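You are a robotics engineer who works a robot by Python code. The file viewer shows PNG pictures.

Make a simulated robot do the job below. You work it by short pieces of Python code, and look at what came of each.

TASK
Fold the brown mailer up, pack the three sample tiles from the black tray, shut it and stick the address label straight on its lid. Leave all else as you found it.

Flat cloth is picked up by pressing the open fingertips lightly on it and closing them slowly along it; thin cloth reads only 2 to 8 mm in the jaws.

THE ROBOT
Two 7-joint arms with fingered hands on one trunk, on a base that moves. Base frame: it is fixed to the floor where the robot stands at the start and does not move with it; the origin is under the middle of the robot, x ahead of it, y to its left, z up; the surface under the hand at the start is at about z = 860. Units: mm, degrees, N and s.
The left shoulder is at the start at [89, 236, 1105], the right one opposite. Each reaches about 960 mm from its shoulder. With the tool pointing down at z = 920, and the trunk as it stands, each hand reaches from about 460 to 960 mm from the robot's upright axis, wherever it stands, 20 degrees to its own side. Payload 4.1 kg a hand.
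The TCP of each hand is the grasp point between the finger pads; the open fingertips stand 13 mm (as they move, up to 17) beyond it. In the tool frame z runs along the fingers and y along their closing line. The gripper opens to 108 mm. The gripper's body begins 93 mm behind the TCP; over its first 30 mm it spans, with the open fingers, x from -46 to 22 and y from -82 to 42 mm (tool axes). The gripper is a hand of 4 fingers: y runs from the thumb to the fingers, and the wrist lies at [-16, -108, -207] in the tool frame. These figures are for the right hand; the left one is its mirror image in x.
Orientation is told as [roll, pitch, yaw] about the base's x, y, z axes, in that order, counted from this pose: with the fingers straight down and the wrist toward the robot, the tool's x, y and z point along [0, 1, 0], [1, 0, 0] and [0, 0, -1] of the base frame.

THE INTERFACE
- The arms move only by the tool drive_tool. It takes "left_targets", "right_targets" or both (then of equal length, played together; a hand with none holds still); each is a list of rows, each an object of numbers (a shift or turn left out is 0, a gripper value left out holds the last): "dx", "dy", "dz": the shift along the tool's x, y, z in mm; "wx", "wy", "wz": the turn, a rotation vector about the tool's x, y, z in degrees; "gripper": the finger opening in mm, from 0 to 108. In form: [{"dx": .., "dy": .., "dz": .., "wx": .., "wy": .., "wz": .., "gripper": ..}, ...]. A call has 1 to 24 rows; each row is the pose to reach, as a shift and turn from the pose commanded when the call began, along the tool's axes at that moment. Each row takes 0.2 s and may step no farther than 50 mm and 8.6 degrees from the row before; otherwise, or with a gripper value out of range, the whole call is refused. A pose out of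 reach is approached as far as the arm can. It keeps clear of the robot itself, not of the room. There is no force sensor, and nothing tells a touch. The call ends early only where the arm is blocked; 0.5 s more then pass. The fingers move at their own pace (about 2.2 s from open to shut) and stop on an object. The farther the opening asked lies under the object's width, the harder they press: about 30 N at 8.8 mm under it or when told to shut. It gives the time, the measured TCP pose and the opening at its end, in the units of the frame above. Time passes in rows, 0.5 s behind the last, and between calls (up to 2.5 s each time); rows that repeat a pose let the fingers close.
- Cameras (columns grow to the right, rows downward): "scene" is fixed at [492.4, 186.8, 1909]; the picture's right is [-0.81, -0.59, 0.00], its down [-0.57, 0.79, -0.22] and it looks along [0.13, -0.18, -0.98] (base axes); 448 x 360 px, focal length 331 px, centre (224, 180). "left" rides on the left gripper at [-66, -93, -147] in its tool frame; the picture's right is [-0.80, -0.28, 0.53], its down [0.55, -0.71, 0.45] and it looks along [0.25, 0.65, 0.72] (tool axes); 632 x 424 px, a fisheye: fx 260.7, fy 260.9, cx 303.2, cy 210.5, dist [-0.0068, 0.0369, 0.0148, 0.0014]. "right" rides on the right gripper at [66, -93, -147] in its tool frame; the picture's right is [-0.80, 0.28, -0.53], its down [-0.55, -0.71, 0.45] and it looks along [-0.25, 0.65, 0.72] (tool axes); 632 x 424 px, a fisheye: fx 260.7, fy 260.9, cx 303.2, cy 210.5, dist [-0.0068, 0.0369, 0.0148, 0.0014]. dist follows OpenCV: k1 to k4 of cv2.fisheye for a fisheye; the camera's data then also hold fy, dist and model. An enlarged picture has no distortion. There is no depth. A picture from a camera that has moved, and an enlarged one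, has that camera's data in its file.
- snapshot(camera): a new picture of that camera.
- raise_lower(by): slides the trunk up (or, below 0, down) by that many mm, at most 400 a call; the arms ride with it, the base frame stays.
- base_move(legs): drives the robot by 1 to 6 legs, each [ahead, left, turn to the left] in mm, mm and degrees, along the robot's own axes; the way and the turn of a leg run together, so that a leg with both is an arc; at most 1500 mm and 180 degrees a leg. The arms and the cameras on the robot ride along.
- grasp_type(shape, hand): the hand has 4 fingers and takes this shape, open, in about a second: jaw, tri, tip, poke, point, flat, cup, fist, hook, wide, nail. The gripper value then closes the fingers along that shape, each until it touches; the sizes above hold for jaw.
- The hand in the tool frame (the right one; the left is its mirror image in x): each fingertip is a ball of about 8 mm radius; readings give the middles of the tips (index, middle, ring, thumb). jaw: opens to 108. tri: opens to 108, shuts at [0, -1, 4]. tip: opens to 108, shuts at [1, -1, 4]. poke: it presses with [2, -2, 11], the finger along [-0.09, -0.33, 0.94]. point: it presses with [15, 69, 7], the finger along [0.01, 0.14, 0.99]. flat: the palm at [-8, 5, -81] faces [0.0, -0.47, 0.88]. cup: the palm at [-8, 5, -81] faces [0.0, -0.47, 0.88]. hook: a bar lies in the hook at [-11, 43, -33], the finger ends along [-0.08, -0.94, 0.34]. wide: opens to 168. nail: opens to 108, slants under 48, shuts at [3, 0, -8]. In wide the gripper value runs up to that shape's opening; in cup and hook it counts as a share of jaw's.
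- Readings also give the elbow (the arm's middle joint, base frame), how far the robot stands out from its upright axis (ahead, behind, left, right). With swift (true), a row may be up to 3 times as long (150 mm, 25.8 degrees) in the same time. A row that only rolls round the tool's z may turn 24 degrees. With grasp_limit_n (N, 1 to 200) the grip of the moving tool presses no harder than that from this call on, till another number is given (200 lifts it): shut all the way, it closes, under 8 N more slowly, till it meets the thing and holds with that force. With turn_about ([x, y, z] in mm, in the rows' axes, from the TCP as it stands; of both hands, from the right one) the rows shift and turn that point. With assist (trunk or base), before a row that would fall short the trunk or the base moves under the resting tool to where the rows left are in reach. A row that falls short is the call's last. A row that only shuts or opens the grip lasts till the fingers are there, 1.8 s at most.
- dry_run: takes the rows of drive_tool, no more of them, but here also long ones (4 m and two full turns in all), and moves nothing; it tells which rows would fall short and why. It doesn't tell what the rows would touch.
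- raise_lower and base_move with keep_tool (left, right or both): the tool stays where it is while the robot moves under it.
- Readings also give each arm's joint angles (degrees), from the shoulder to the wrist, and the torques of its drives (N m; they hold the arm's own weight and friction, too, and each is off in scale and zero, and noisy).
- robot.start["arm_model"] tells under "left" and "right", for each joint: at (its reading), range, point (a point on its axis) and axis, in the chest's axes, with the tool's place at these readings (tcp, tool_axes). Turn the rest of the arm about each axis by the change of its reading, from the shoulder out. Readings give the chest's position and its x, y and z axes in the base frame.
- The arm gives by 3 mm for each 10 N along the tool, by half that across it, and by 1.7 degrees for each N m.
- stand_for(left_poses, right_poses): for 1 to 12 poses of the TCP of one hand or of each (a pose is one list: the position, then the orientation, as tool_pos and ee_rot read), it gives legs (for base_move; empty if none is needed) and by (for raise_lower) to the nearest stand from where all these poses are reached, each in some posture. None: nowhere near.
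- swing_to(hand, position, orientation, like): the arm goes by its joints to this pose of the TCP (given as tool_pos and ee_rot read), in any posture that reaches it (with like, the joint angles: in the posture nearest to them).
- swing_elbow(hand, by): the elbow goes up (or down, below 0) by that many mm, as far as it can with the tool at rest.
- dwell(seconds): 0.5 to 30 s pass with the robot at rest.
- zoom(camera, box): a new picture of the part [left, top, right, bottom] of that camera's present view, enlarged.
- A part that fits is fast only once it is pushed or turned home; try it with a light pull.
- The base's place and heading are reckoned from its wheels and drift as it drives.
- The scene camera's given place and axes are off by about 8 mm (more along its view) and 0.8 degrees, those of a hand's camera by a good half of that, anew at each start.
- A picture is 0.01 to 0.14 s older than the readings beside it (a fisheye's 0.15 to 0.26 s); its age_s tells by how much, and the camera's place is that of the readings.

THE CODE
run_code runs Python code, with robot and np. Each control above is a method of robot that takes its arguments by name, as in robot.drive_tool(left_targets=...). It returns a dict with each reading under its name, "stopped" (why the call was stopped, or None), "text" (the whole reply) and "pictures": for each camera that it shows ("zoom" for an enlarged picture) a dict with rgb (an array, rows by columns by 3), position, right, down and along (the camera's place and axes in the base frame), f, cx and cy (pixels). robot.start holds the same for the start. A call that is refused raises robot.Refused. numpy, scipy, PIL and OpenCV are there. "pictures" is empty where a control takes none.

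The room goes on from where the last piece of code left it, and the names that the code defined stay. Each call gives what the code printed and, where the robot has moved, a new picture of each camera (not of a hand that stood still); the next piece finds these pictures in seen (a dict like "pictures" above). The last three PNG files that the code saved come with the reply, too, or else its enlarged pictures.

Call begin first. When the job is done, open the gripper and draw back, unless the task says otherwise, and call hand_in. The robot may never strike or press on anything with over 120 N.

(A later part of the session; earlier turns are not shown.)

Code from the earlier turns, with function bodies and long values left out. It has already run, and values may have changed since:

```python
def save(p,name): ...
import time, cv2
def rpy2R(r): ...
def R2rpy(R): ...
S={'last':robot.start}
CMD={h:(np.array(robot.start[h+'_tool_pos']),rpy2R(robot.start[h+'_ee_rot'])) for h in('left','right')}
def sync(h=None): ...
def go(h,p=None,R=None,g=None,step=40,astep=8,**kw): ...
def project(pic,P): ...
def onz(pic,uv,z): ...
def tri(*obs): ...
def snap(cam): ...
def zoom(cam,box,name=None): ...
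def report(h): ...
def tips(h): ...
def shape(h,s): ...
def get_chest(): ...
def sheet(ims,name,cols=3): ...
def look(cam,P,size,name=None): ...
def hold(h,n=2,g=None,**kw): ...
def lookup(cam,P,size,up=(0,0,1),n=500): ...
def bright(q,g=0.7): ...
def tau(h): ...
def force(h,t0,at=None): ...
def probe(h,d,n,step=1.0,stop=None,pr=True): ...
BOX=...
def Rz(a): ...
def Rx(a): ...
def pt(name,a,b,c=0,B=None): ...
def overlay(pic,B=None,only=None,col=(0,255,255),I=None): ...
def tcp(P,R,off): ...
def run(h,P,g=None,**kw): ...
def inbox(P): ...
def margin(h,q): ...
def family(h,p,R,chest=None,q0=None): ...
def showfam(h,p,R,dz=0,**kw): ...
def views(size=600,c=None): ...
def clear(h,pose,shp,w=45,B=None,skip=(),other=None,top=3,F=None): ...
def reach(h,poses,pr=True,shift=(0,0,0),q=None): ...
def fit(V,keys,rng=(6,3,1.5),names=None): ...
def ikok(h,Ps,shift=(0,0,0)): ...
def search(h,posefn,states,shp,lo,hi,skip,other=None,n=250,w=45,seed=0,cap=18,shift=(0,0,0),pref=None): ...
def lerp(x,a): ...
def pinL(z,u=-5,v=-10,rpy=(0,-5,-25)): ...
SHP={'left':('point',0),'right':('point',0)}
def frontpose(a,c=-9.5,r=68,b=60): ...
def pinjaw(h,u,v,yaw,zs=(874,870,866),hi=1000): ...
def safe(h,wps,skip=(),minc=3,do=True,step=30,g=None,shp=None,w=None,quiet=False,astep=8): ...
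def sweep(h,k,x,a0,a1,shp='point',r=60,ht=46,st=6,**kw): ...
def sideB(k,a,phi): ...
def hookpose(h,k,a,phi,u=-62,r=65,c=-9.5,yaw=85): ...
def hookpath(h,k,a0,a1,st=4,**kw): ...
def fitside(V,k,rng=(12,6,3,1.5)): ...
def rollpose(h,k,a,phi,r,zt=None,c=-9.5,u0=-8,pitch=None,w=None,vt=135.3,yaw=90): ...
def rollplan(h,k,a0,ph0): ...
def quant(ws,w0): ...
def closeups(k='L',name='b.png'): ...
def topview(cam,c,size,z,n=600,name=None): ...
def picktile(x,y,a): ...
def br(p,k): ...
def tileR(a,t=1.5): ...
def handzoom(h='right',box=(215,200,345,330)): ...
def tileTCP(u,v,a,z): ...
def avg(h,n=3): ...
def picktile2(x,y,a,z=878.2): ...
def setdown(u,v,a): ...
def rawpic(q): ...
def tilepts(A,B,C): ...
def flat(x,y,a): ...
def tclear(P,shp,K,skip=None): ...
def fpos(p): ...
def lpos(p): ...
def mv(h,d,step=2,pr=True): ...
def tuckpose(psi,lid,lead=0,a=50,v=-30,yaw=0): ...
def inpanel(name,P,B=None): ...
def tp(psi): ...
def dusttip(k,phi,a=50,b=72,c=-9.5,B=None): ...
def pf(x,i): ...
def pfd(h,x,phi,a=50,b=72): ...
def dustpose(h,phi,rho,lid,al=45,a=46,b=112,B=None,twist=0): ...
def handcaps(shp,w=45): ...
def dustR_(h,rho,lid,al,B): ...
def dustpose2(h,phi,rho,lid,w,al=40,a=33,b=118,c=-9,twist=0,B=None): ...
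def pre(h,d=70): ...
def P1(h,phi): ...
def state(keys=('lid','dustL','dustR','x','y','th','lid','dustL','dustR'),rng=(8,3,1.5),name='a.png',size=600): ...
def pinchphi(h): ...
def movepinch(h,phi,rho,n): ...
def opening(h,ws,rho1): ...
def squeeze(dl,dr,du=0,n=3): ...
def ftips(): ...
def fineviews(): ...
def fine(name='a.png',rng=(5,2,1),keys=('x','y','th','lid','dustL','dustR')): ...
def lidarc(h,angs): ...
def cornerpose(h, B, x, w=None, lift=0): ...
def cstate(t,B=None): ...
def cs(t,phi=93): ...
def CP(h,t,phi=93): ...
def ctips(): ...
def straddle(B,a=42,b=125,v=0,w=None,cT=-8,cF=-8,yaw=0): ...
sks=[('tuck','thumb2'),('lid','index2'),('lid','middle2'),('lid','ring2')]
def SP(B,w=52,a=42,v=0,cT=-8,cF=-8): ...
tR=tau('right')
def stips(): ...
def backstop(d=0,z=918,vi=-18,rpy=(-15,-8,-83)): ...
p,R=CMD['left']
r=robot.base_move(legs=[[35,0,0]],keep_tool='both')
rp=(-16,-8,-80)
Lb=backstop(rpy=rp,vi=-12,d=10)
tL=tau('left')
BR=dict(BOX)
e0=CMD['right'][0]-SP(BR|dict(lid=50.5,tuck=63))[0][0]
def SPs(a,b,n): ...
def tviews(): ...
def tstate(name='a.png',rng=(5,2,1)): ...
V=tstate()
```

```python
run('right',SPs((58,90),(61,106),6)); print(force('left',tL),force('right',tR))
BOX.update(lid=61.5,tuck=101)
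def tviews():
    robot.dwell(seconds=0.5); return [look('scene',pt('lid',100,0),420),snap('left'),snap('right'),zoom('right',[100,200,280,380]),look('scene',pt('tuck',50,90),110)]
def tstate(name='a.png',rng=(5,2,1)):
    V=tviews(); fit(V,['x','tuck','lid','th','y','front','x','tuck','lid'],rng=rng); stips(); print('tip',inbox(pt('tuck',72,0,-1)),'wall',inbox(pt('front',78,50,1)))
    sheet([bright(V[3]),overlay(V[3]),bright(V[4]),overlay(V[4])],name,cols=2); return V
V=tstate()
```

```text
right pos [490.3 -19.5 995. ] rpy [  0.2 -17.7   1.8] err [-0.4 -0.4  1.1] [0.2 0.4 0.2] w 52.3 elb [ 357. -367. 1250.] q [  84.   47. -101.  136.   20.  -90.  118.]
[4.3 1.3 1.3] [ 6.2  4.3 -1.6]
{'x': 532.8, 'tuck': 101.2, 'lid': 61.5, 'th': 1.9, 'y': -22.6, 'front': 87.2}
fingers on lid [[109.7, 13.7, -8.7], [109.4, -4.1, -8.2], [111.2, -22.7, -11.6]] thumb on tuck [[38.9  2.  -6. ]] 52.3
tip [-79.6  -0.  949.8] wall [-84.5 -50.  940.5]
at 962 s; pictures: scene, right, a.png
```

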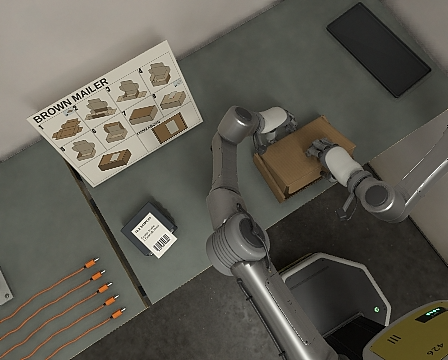

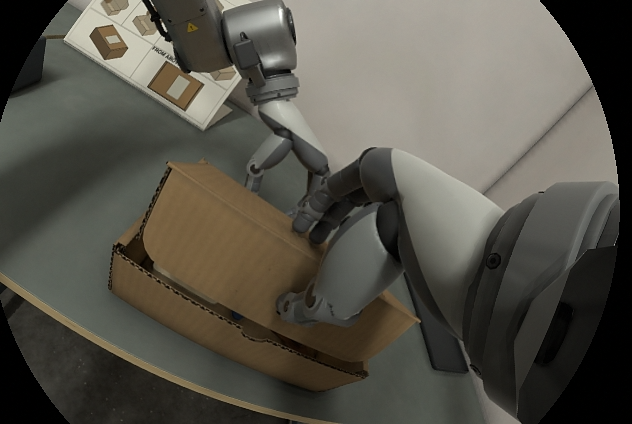

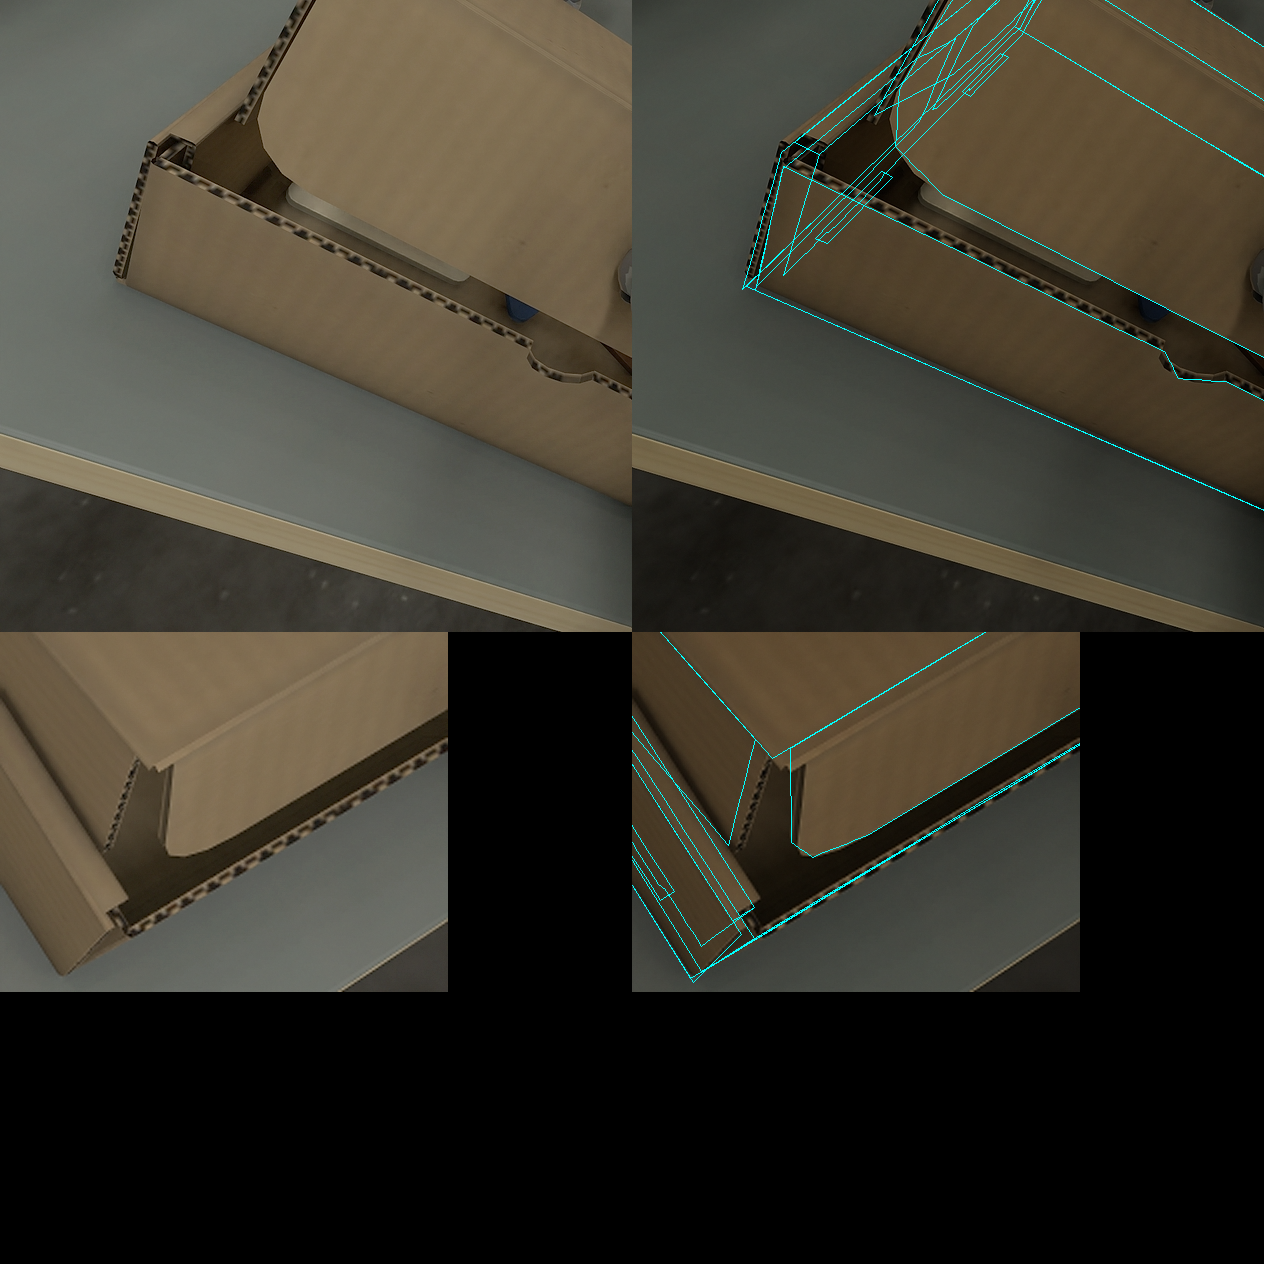

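```python
run('right',SPs((61,106),(70,105),6)); print(force('left',tL),force('right',tR))
BOX.update(lid=70,tuck=100)
V=tstate()
```

```text
right pos [483.6 -20.2 975.1] rpy [  0.1 -26.9   1.6] err [ 0.4 -0.8  1. ] [0.1 0.3 0. ] w 51.1 elb [ 362. -359. 1213.] q [  80.   44. -107.  136.    4.  -98.  122.]
[4.5 0.7 0.8] [10.8  5.6 -3. ]
{'x': 532.8, 'tuck': 105.0, 'lid': 69.0, 'th': 1.9, 'y': -22.8, 'front': 88.5}
fingers on lid [[109.8, 13.4, -6.3], [109.5, -4.4, -5.8], [111.6, -23.0, -9.1]] thumb on tuck [[42.   2.1 -6.7]] 51.1
tip [-74.7  -0.  927.8] wall [-82.8 -50.  940.5]
at 965 s; pictures: scene, right, a.png
```

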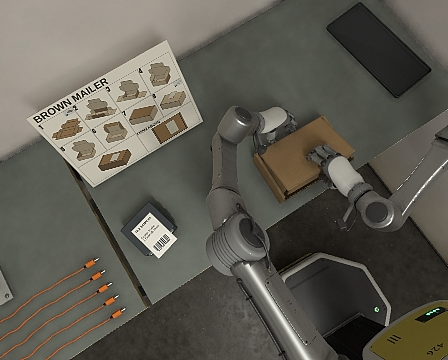

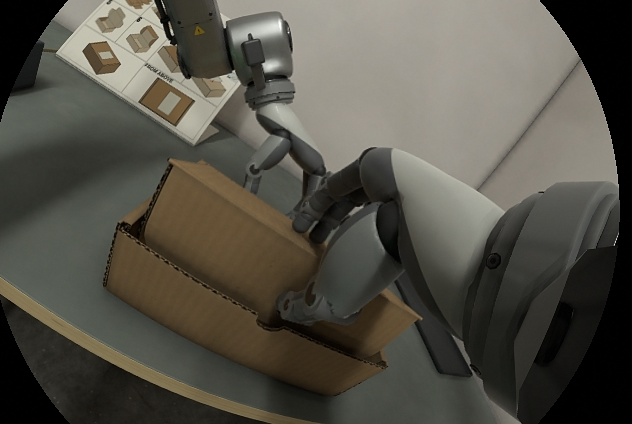

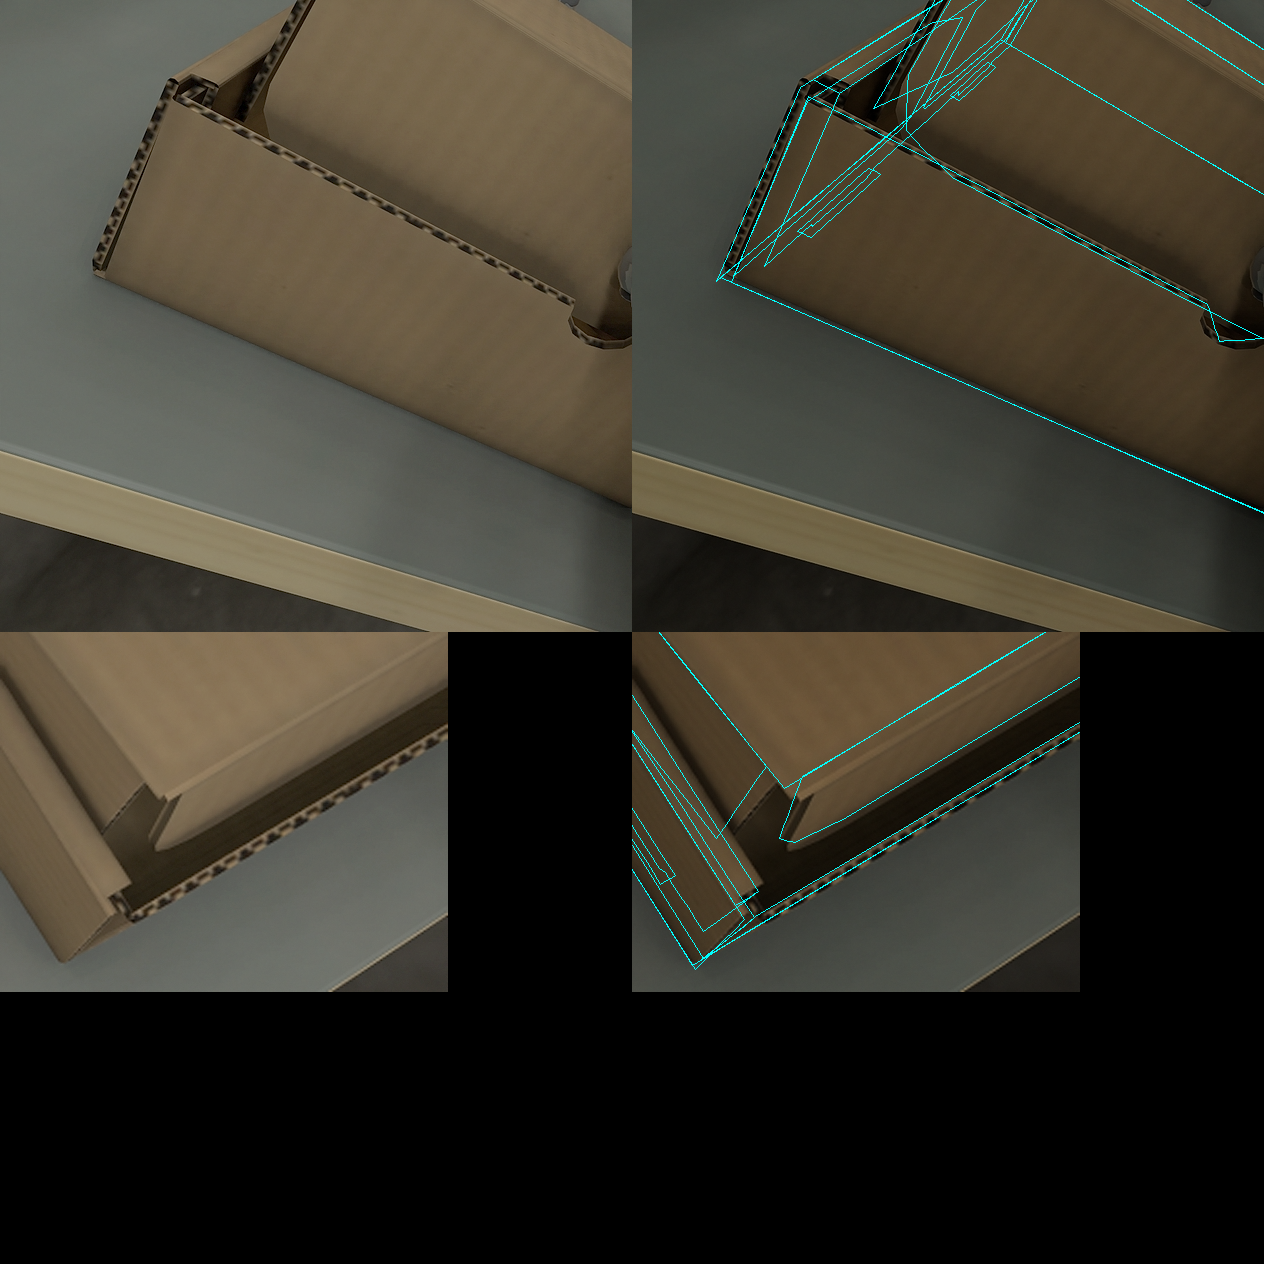

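```python
FO=np.array([0,34,4.]); p,R=CMD['right']; q0=inpanel('lid',p+R@FO,BR|dict(lid=70))[0]; pit0=R2rpy(Rz(-BR['th'])@R)[1]; print(q0,pit0)
def LP(t,pit,b=None):
    R=Rz(BR['th'])@rpy2R([0,pit,0]); return (tcp(pt('lid',b or q0[0],q0[1],q0[2],BR|dict(lid=t)),R,FO),R)
sq2=[(70.5,-23),(71,-19),(72,-15),(73,-11),(74,-7),(76,-3),(78,0),(80,2),(82,3),(84,4)]
for t,pi in sq2[::3]: print(t,clear('right',LP(t,pi),'jaw',52,B=BR|dict(lid=t,tuck=98),skip=sks[1:],other=(CMD['left'],'jaw',40)))
run('right',[LP(*s) for s in sq2]); print(force('left',tL),force('right',tR))
BOX.update(lid=83,tuck=93)
V=tviews(); fit(V,['x','lid','th','y','front','back','x','lid'],rng=(4,2,1)); stips()
sheet([bright(V[2]),overlay(V[2]),bright(V[0]),overlay(V[0])],'a.png',cols=2)
```

```text
[109.    2.9  -7.3] -27.168574846553557
70.5 [(-3.4, 'tuck', 'thumb2'), (12.3, 'lid', 'middle1'), (13.4, 'front', 'thumb2')]
73 [(4.3, 'tuck', 'thumb2'), (12.3, 'lid', 'middle1'), (21.3, 'front', 'thumb2')]
78 [(8.0, 'tuck', 'thumb2'), (8.4, 'lid', 'thumb2'), (25.5, 'front', 'thumb2')]
84 [(9.5, 'lid', 'thumb2'), (9.5, 'tuck', 'thumb2'), (20.1, 'front', 'thumb2')]
right pos [476.6 -21.3 966.3] rpy [0.2 3.7 1.7] err [ 2.9 -1.6 -0.7] [ 0.2 -0.3  0.1] w 51.5 elb [ 356. -371. 1266.] q [ 85.  49. -95. 131.  45. -78. 109.]
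[-0.6  0.6  1. ] [5.9 1.9 0.1]
{'x': 529.2, 'lid': 84.0, 'th': 2.4, 'y': -23.3, 'front': 89.5, 'back': 89.8}
fingers on lid [[102.7, 13.2, -8.4], [102.4, -5.9, -7.6], [102.2, -23.2, -11.5]] thumb on tuck [[ -6.2   1.3 -11.5]] 51.5
at 968 s; pictures: scene, right, a.png
```

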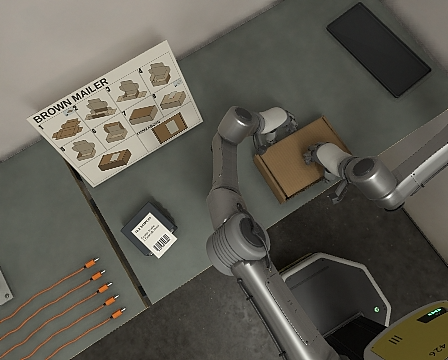

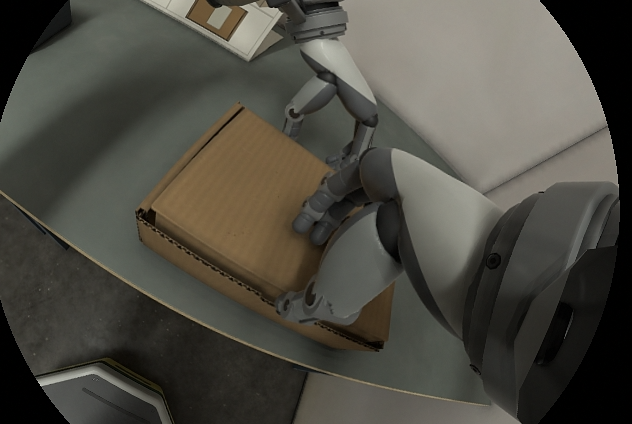

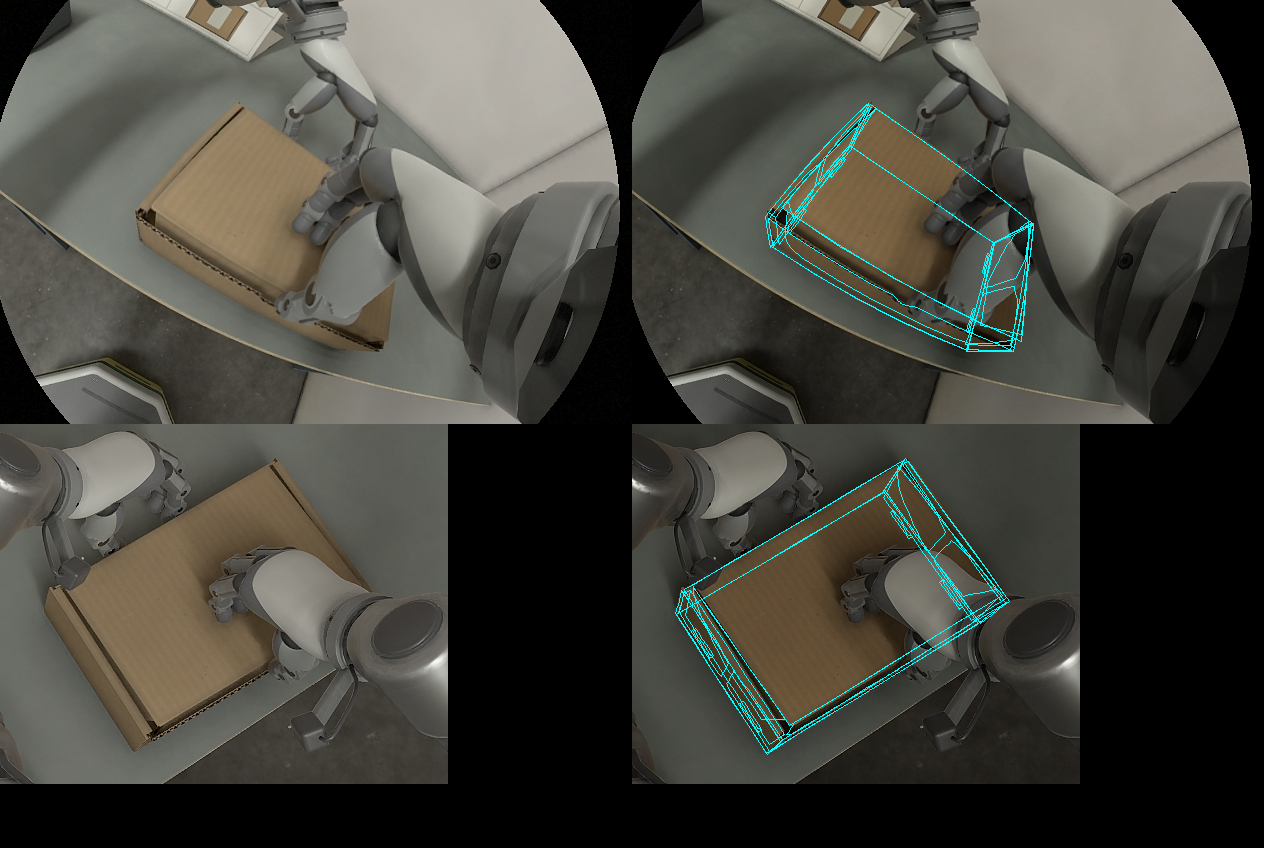

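```python
run('right',[LP(*s) for s in ((85,5),(86,6),(87,7),(88,8),(89,8))]); tR=tau('right')
probe('right',[0,0,-1],9,1.2,stop=8)
```

```text
right pos [474.6 -20.6 960.1] rpy [0.4 7.8 1.7] err [ 1.6 -0.9  0.2] [ 0.4 -0.2  0. ] w 51.6 elb [ 356. -372. 1264.] q [ 85.  49. -94. 130.  50. -76. 106.]
0 cmd [473.  -19.7 958.7] meas [472.2 -20.2 957.9] lag -1.0 F [-0.9 -1.7  2.4] tipz [948.1 948.7 952.6 959.3] df [1.1 0.  0.  0. ]
1 cmd [473.  -19.7 957.5] meas [472.6 -20.1 957.5] lag -0.2 F [-0.5 -0.4 -0. ] tipz [949.1 948.3 952.2 958.9] df [1.7 0.  0.  0. ]
2 cmd [473.  -19.7 956.3] meas [473. -20. 957.] lag 0.5 F [-1.6 -1.3  3. ] tipz [949.1 947.8 951.7 958.4] df [1.1 0.  0.  0. ]
3 cmd [473.  -19.7 955.1] meas [473.4 -20.4 956.1] lag 0.8 F [-0.9  0.1 -0.2] tipz [947.9 946.9 950.8 957.5] df [2.7 0.  0.  0. ]
4 cmd [473.  -19.7 953.9] meas [473.  -20.6 956. ] lag 1.9 F [0.  1.5 1.8] tipz [948.  946.8 950.7 957.4] df [1.4 0.  0.  0. ]
5 cmd [473.  -19.7 952.7] meas [473.6 -20.5 955.7] lag 2.8 F [-1.5  1.6  4.3] tipz [947.8 946.6 950.5 956.9] df [1.2 0.  0.  0. ]
6 cmd [473.  -19.7 951.5] meas [473.6 -20.8 955.9] lag 4.2 F [-1.6  0.   7.9] tipz [947.8 946.9 950.8 957. ] df [1. 0. 0. 0.]
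7 cmd [473.  -19.7 950.3] meas [473.7 -20.4 955.6] lag 5.1 F [-2.7 -1.1 10.2] tipz [947.2 947.1 950.6 956.6] df [0.8 0.5 0.  0. ]
at 974 s; pictures: scene, right
```

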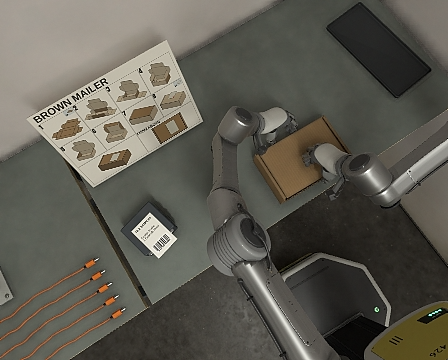

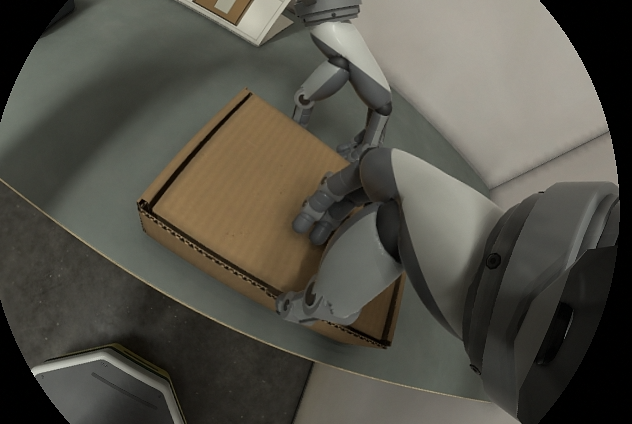

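```python
S['last']=robot.dwell(seconds=4)
go('right',CMD['right'][0]+[0,0,12],step=2,quiet=True); go('right',CMD['right'][0]+[0,0,50],step=12,quiet=True)
robot.dwell(seconds=2)
BOX.update(lid=90,tuck=90)
V=tviews(); fit(V,['x','lid','th','y','front','back','x','lid'],rng=(3,1.5,0.7))
sheet([bright(zoom('right',[120,140,300,320])),bright(zoom('left',[280,100,600,420])),bright(V[0]),overlay(V[0])],'a.png',cols=2)
```

```text
{'x': 530.5, 'lid': 91.2, 'th': 2.1, 'y': -22.9, 'front': 89.1, 'back': 90.7}
at 984 s; pictures: scene, right, a.png
```

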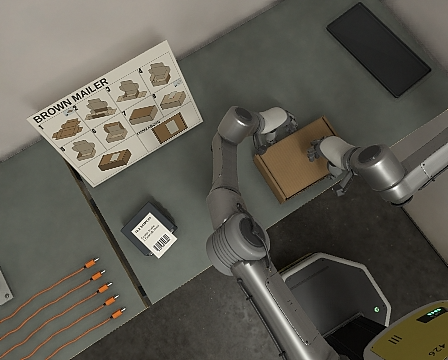

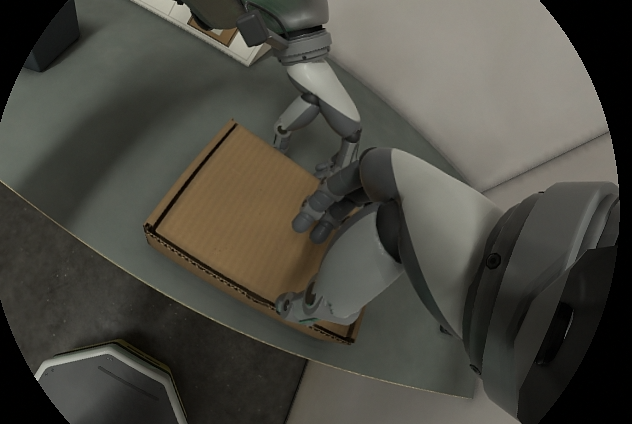

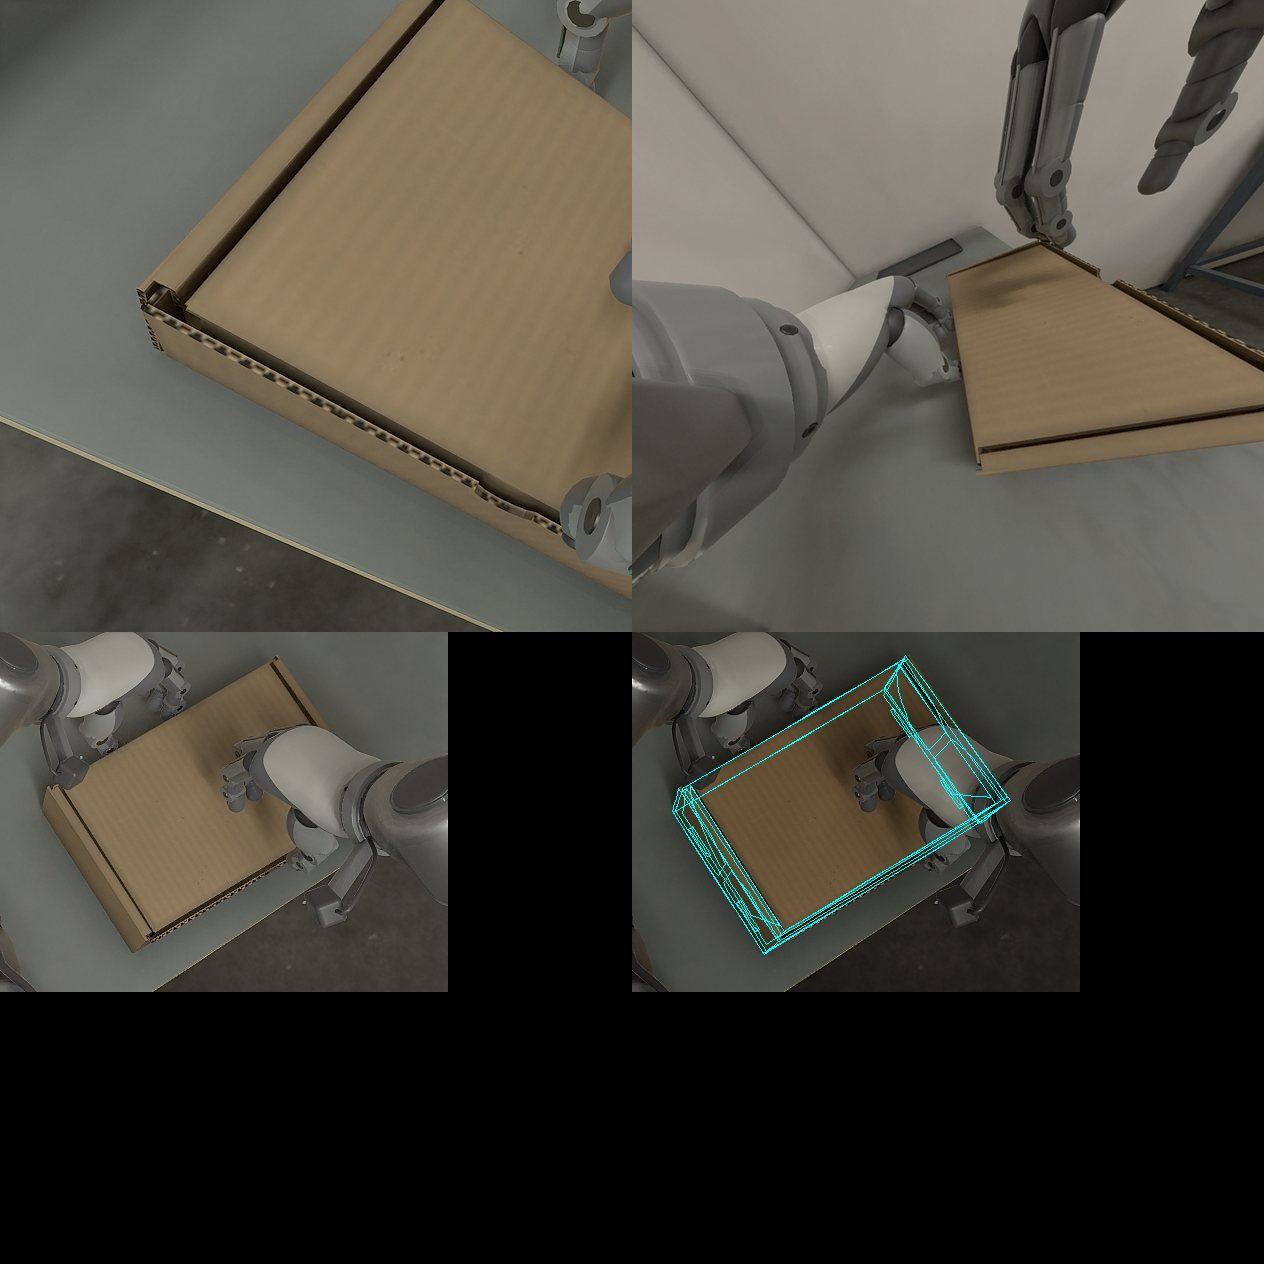

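```python
go('left',CMD['left'][0]+[10,0,0],step=5,quiet=True)
safe('left',[(CMD['left'][0]+[0,20,90],None),([560,250,1060],rpy2R([-10,-15,-40]))],step=30)
showfam('left',*CMD['left'])
zs=look('scene',[560,485,935],230); 
I,_=topview('scene',(565,485),220,940,n=660)
sheet([bright(zs),I],'a.png'); sheet([bright(lookup('right',[560,480,920],230,n=700))],'b.png')
```

```text
path left clear ((10.7, 'back', 'index2'), 1) of 36 block 158 ik margin 24 elbow 567
left pos [ 559.   250.6 1059.2] rpy [ -9.9 -14.9 -40.1] err [-1.   0.6 -0.8] [ 0.1  0.  -0.1] w 41.4 elb [ 213.  571. 1362.] q [ 100.   78. -122.  108.   -1.    9.  108.]
   [ 116.   72. -135.  118.   90.    4.   27.] elb [ 228.  530. 1423.] margin 12 j3
   [  98.   78. -120.  106.   -6.   11.  112.] elb [ 219.  569. 1356.] margin 27 j3
   [  88.   79. -105.  101.  -32.   17.  136.] elb [ 216.  581. 1326.] margin 36 j7
   [ 79.  78. -90.  98. -47.  23. 149.] elb [ 214.  588. 1295.] margin 23 j7
   [ 69.  77. -75.  97. -59.  29. 157.] elb [ 212.  594. 1263.] margin 15 j7
   [ 60.  74. -60.  95. -68.  36. 163.] elb [ 212.  595. 1226.] margin 9 j7
   [ 51.  69. -45.  94. -77.  45. 166.] elb [ 212.  590. 1183.] margin 6 j7
   [ 44.  62. -30.  94. -86.  55. 168.] elb [ 215.  576. 1132.] margin 4 j7
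   [ 39.  52. -15.  94. -96.  67. 168.] elb [ 222.  545. 1075.] margin 4 j7
   [  37.   40.    0.   94. -107.   81.  165.] elb [ 235.  492. 1019.] margin 7 j7
   [  37.   25.   15.   95. -120.   96.  158.] elb [253. 418. 979.] margin 14 j7
   [  41.   12.   30.   97. -135.  109.  149.] elb [273. 335. 965.] margin 6 j6
   [  47.    0.   45.  100. -151.  119.  135.] elb [291. 258. 978.] margin -4 j6
   [  55.   -9.   60.  104. -168.  125.  120.] elb [ 307.  193. 1010.] margin -10 j6
   [  65.  -15.   75.  108. -184.  128.  105.] elb [ 320.  142. 1055.] margin -20 j5
   [  77.  -18.   90.  111. -199.  126.   91.] elb [ 330.  105. 1109.] margin -35 j5
   [  88.  -19.  105.  113. -212.  122.   78.] elb [ 337.   83. 1169.] margin -48 j5
   [ 100.  -16.  120.  115. -223.  115.   68.] elb [ 341.   75. 1236.] margin -59 j5
   [ 112.  -10.  135.  116. -233.  105.   59.] elb [ 342.   85. 1311.] margin -69 j5
at 988 s; pictures: scene, left, a.png, b.png
```

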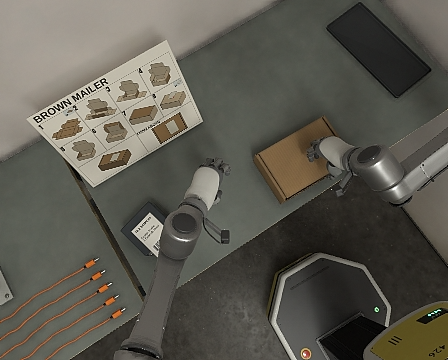

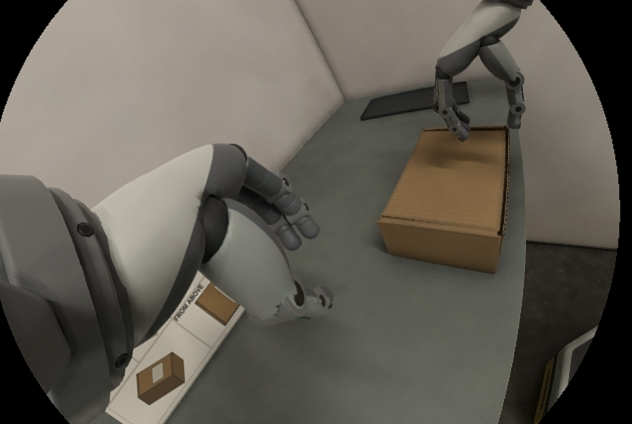

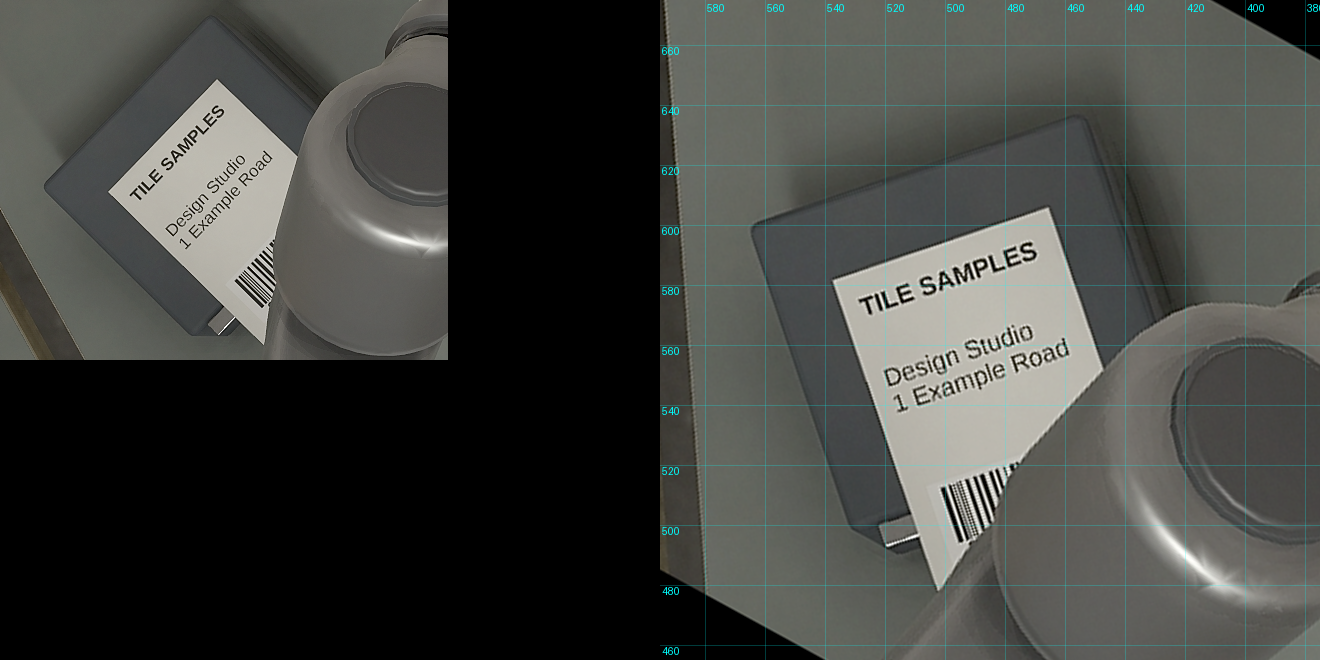

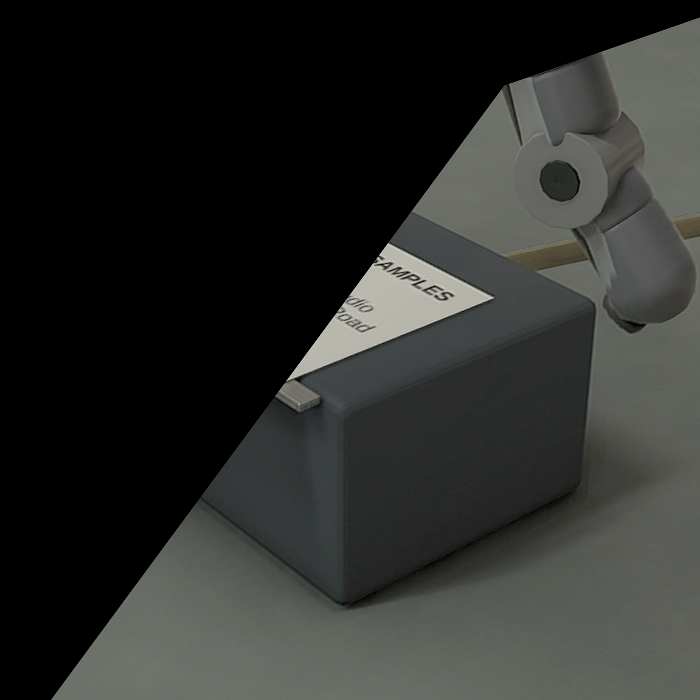

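```python
print(get_chest()[0])
G=lambda pit,d=0:(np.array([497,468,941.])-rpy2R([0,pit,19])[:,2]*d,rpy2R([0,pit,19]))
PLc=(np.array([487,-22,985.]),rpy2R([0,-65,2]))
for pit in (-80,-75,-70,-65): print(pit,clear('left',G(pit),'tri',30,top=1),clear('left',G(pit,40),'tri',30,top=1))
print(clear('left',PLc,'tri',2,top=3))
for sh in ((0,0,0),(-60,100,0),(-100,100,0),(-100,0,0),(-140,100,0)):
    print(sh); reach('left',[G(-72,80),G(-72),(np.array([480,230,1020.]),rpy2R([0,-65,10])),PLc],q=[10,40,-20,125,-50,-30,80],shift=sh)
    reach('right',[(np.array([575,-22,950.]),rpy2R([0,0,70]))],q=[59,44,-50,112,68,-67,13],shift=sh)
```

```text
[ -76.7   34.  1224.8]
-80 [(4.6, 'table', 'cam')] [(40.4, 'table', 'thumb0')]
-75 [(15.5, 'table', 'cam')] [(48.6, 'table', 'thumb0')]
-70 [(28.6, 'table', 'cam')] [(57.0, 'table', 'thumb0')]
-65 [(42.5, 'table', 'cam')] [(63.6, 'table', 'thumb1')]
[(21.2, 'front', 'thumb1'), (24.2, 'lid', 'thumb1'), (24.6, 'tuck', 'thumb1')]
(0, 0, 0)
    left ok [ -21.   22.    3.  114. -108.  -24.  127.] margin 30 j4 elb [-126.  415.  885.]
    left ok [ -10.   26.    2.  101. -110.  -26.  133.] margin 39 j7 elb [-56. 440. 881.]
    left NO [ -12.  -23.    7.  126. -140.   15.  121.] margin 0 j2 elb [-47. 127. 871.]
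    left NO [ -12.  -23.  -27.  100. -128.  -17.   97.] margin 0 j2 elb [-50. 110. 879.]
    right ok [ 58.  42. -53. 102.  76. -63.  -6.] margin 42 j4 elb [ 325. -383. 1113.]
(-60, 100, 0)
    left ok [  -9.   16.  -11.  110. -100.  -33.  106.] margin 34 j4 elb [-110.  473.  855.]
    left ok [  -0.   19.  -10.   96. -102.  -34.  115.] margin 42 j2 elb [-44. 495. 862.]
    left ok [  1. -13. -21. 107. -85. -27.  64.] margin 10 j2 elb [-38. 275. 855.]
    left ok [  12.  -23.  -34.   76. -110.  -41.   90.] margin 0 j2 elb [ 17. 205. 891.]
    right ok [ 59.  47. -49.  88.  89. -65. -26.] margin 50 j6 elb [ 259. -306. 1134.]
(-100, 100, 0)
    left ok [ -4.  15. -10. 105. -99. -32. 106.] margin 38 j2 elb [-110.  469.  853.]
    left ok [   5.   19.  -10.   90. -103.  -34.  117.] margin 42 j2 elb [-45. 493. 866.]
    left ok [  7. -13. -17. 101. -85. -27.  66.] margin 10 j2 elb [-40. 276. 860.]
    left ok [  19.  -23.  -29.   70. -110.  -41.   94.] margin 0 j2 elb [ 12. 203. 902.]
    right ok [ 63.  42. -50.  75.  91. -66. -33.] margin 49 j6 elb [ 241. -273. 1142.]
(-100, 0, 0)
    left ok [  -6.   20.    4.  102. -107.  -21.  123.] margin 42 j4 elb [-123.  404.  864.]
    left ok [   4.   26.   -0.   87. -111.  -26.  134.] margin 38 j7 elb [-56. 438. 882.]
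    left NO [   6.  -23.   16.  112. -142.   14.  120.] margin 0 j2 elb [-48. 131. 874.]
    left NO [   7.  -23.  -17.   86. -119.  -20.   95.] margin 0 j2 elb [-42. 114. 882.]
    right ok [ 67.  33. -53.  74.  85. -64. -24.] margin 51 j6 elb [ 264. -314. 1138.]
(-140, 100, 0)
    left ok [   2.   15.   -9.   99. -100.  -31.  107.] margin 38 j2 elb [-112.  465.  854.]
    left ok [  11.   19.  -10.   83. -104.  -34.  120.] margin 42 j2 elb [-47. 490. 874.]
    left ok [ 13. -13. -13.  95. -87. -26.  70.] margin 10 j2 elb [-45. 276. 868.]
    left ok [  26.  -23.  -24.   63. -111.  -40.   98.] margin 0 j2 elb [  7. 202. 918.]
    right ok [ 68.  36. -49.  59.  93. -68. -42.] margin 47 j6 elb [ 224. -228. 1155.]
at 988 s; pictures: none, as the robot has not moved
```

```python
cp,cR=get_chest()
for sh in ((-60,0,0),):
    for nm,P in (('pre',G(-72,80)),('grasp',G(-72)),('place',PLc)):
        print(sh,nm)
        for q3,q,el in family('left',*P,(cp+np.array(sh),cR)):
            m=margin('left',q)
            if m.min()>10: print('  ',q.round(),'elb',el.round(),'margin %.0f j%d'%(m.min(),m.argmin()+1))
```

```text
(-60, 0, 0) pre
   [  46.   73. -105.  111.  -56. -103.  139.] elb [ 108.  610. 1152.] margin 12 j6
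   [ 35.  73. -90. 110. -60. -97. 134.] elb [  75.  617. 1127.] margin 18 j6
   [ 24.  71. -75. 110. -64. -90. 131.] elb [  42.  619. 1099.] margin 25 j6
   [ 14.  68. -60. 109. -69. -82. 127.] elb [   8.  615. 1065.] margin 33 j6
   [  4.  62. -45. 108. -74. -72. 123.] elb [ -30.  599. 1025.] margin 36 j4
   [ -4.  52. -30. 107. -80. -60. 120.] elb [-70. 567. 976.] margin 37 j4
   [ -9.  39. -15. 107. -89. -44. 118.] elb [-106.  508.  922.] margin 37 j4
   [ -11.   24.    0.  107. -102.  -26.  121.] elb [-123.  426.  876.] margin 37 j4
   [ -11.   11.   15.  110. -132.   -8.  144.] elb [-121.  351.  851.] margin 28 j7
(-60, 0, 0) grasp
   [  59.   66. -120.   97.  -44. -102.  152.] elb [ 168.  577. 1169.] margin 13 j6
   [  49.   68. -105.   96.  -51.  -96.  146.] elb [ 136.  592. 1144.] margin 19 j6
   [ 39.  68. -90.  96. -57. -89. 141.] elb [ 106.  600. 1116.] margin 26 j6
   [ 29.  67. -75.  95. -62. -82. 137.] elb [  75.  602. 1085.] margin 33 j6
   [ 20.  63. -60.  94. -68. -75. 134.] elb [  44.  597. 1051.] margin 38 j7
   [ 12.  58. -45.  93. -74. -65. 130.] elb [  13.  582. 1011.] margin 42 j7
   [  5.  49. -30.  93. -82. -54. 128.] elb [-18. 552. 966.] margin 44 j7
   [  0.  38. -15.  92. -93. -41. 127.] elb [-43. 504. 919.] margin 45 j7
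   [  -2.   26.    0.   93. -109.  -26.  132.] elb [-56. 442. 880.] margin 40 j7
   [  -2.   15.   15.   96. -140.  -12.  154.] elb [-56. 380. 856.] margin 18 j7
(-60, 0, 0) place
   [ 55.  18. -90.  95. -47. -98. 104.] elb [ 257.  317. 1014.] margin 17 j6
   [ 42.  15. -75.  94. -59. -85.  94.] elb [201. 314. 950.] margin 30 j6
   [ 29.   8. -60.  92. -71. -70.  87.] elb [132. 285. 897.] margin 31 j2
   [ 17.  -2. -45.  91. -84. -52.  82.] elb [ 57. 230. 865.] margin 21 j2
at 988 s; pictures: none, as the robot has not moved
```

```python
r=robot.base_move(legs=[[-60,0,0]]); S['last']=r; print(r['stopped'],r['robot x, y, heading']); sync('left'); sync('right')
Pp=G(-65,100)
safe('left',[([480,330,1060],rpy2R([-5,-40,-10])),(Pp[0]+[0,0,25],Pp[1])],step=25)
shape('left','tri'); hold('left',2,60,quiet=True); SHP['left']=('tri',60)
I,ps_=topview('scene',(550,480),200,940,n=600); I2,pl_=topview('left',(550,480),200,940,n=600)
sheet([I,I2],'a.png'); zl=bright(lookup('left',[520,475,935],190,n=800)); save(zl,'b.png')
```

```text
None [-105.2, 153.7, -24.6]
path left clear ((110.1, 'table', 'thumb1'), 24) of 25 block 82 ik margin 17 elbow 642
left pos [ 408.3  437.2 1009.2] rpy [ -0.8 -65.1  19.6] err [-3.  -1.3  0.9] [-0.3 -0.2 -0.1] w 41.4 elb [  49.  637. 1166.] q [ 33.  80. -84. 123. -55. -92. 128.]
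left tri [[-8.9, 60.0, 4.4], [9.1, 60.4, 3.6], [27.0, -7.9, -55.6], [7.2, -60.8, 2.1]] 102.5
at 996 s; pictures: scene, right, left, a.png, b.png
```

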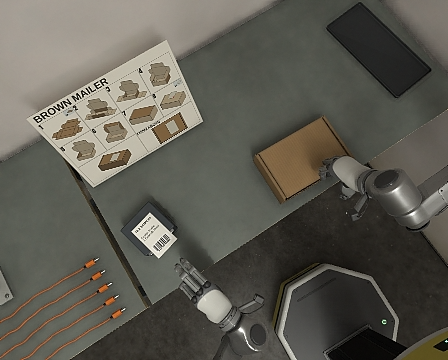

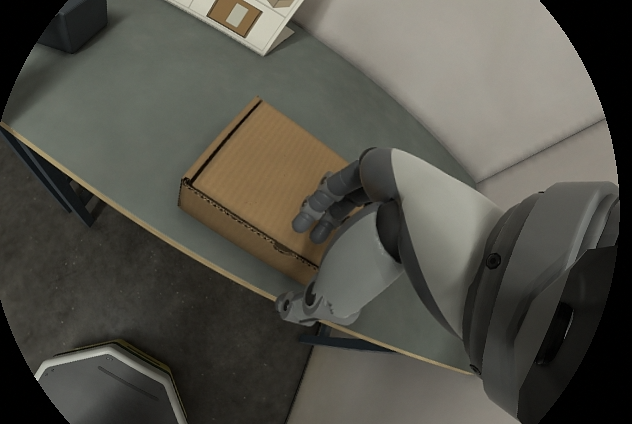

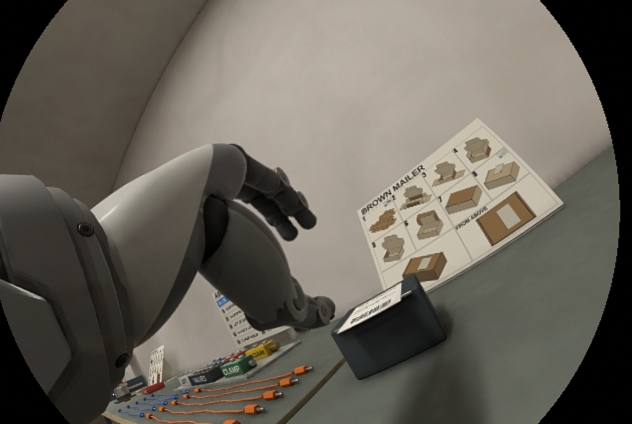

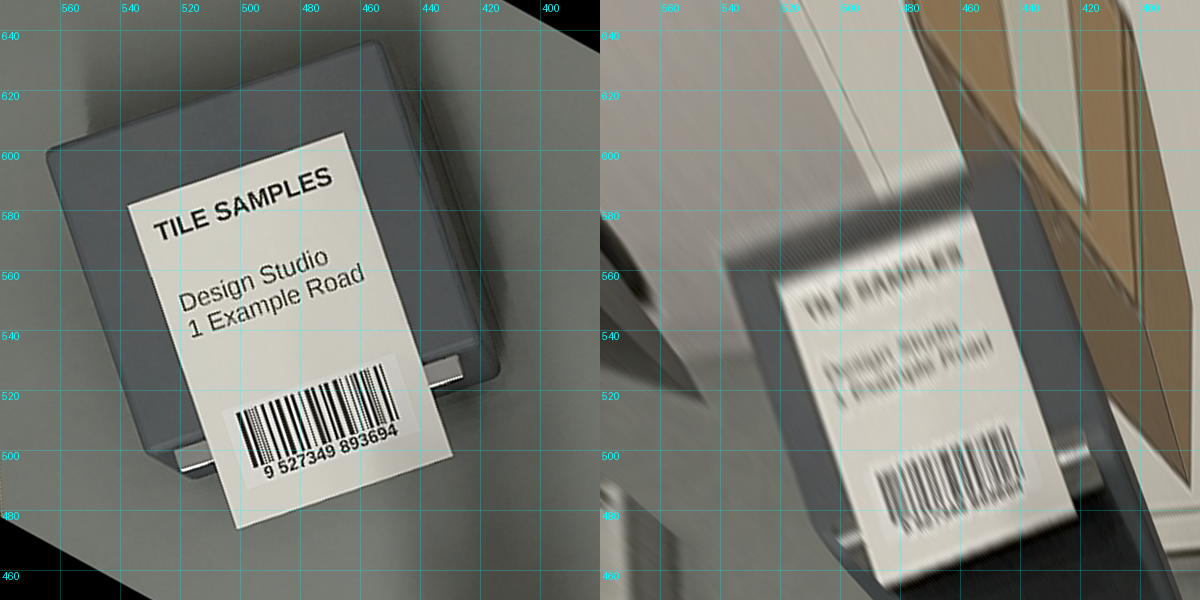

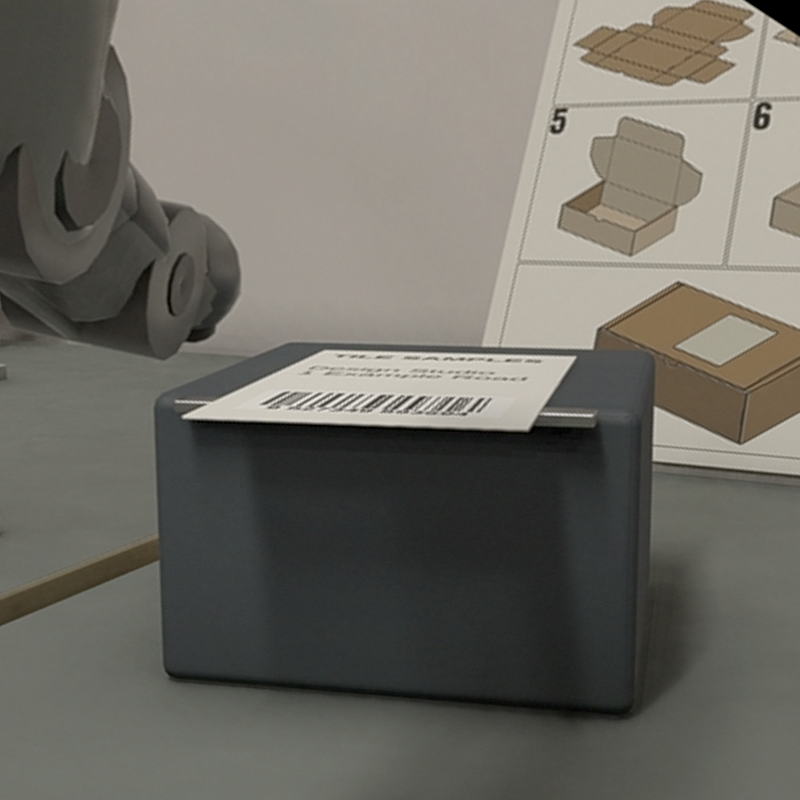

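```python
def quad(pic,guess,thr=None):
    # corners of the bright label: threshold, fit four lines
    g=cv2.cvtColor(pic['rgb'],cv2.COLOR_RGB2GRAY).astype('f4'); g=cv2.GaussianBlur(g,(0,0),0.8); uv=np.array(guess,float); c=uv.mean(0); L=[]
    from scipy.ndimage import map_coordinates as mc
    for i in range(4):
        a,b=uv[i],uv[(i+1)%4]; n=np.array([b[1]-a[1],a[0]-b[0]]); n/=np.linalg.norm(n); n*=np.sign(n@((a+b)/2-c)); pts=[]
        for t in np.linspace(0.08,0.92,40):
            s=np.arange(-7,7.01,0.25); P=a+(b-a)*t+s[:,None]*n; v=mc(g,[P[:,1],P[:,0]],order=1); d=-np.gradient(v); pts.append(P[d.argmax()])
        vx,vy,x0,y0=cv2.fitLine(np.array(pts,'f4'),cv2.DIST_HUBER,0.5,0.01,0.01).ravel(); L.append(np.cross([x0,y0,1],[x0+vx,y0+vy,1]))
    C=[np.cross(L[i-1],L[i]) for i in range(4)]; return np.array([p[:2]/p[2] for p in C])
S4=np.array([[473.7,501.3,940],[498,429.5,940],[605.7,465.6,940],[581.3,537.5,940]])
us=quad(ps_,project(ps_,S4)); ul=np.array([(183,417),(530,431),(577,356),(322,349.5)],float)
LC=[]
for a,b in zip(us,ul):
    P,e=tri((ps_,a),(zl,b)); LC.append(P); print(P,np.round(e,1))
LC=np.array(LC); print(np.linalg.norm(np.diff(np.r_[LC,LC[:1]],axis=0),axis=1))
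print('plate',tri((ps_,project(ps_,[524.5,426,940])[0]),(zl,(597,417))),tri((ps_,project(ps_,[492.7,519.7,940])[0]),(zl,(173,404))))
print('block foot',onz(zl,(170,678),860.5),onz(zl,(632,714),860.5),zl['position'])
```

```text
[474.1 502.1 935.5] [0.2 0.2]
[498.5 430.  935.7] [0.4 0.4]
[606.7 467.  935.9] [0.8 0.8]
[581.9 539.5 935.5] [1.1 1.1]
[ 76.2 114.4  76.6 114.2]
plate (array([525.2, 426.7, 934.8]), [0.18842792267084935, 0.1884279226708147]) (array([493.1, 521.4, 933.8]), [0.56129257978263, 0.5612925797825673])
block foot [499.6 531.7 860.5] [540.3 422.3 860.5] [261.1 315.9 987.4]
at 996 s; pictures: none, as the robot has not moved
```

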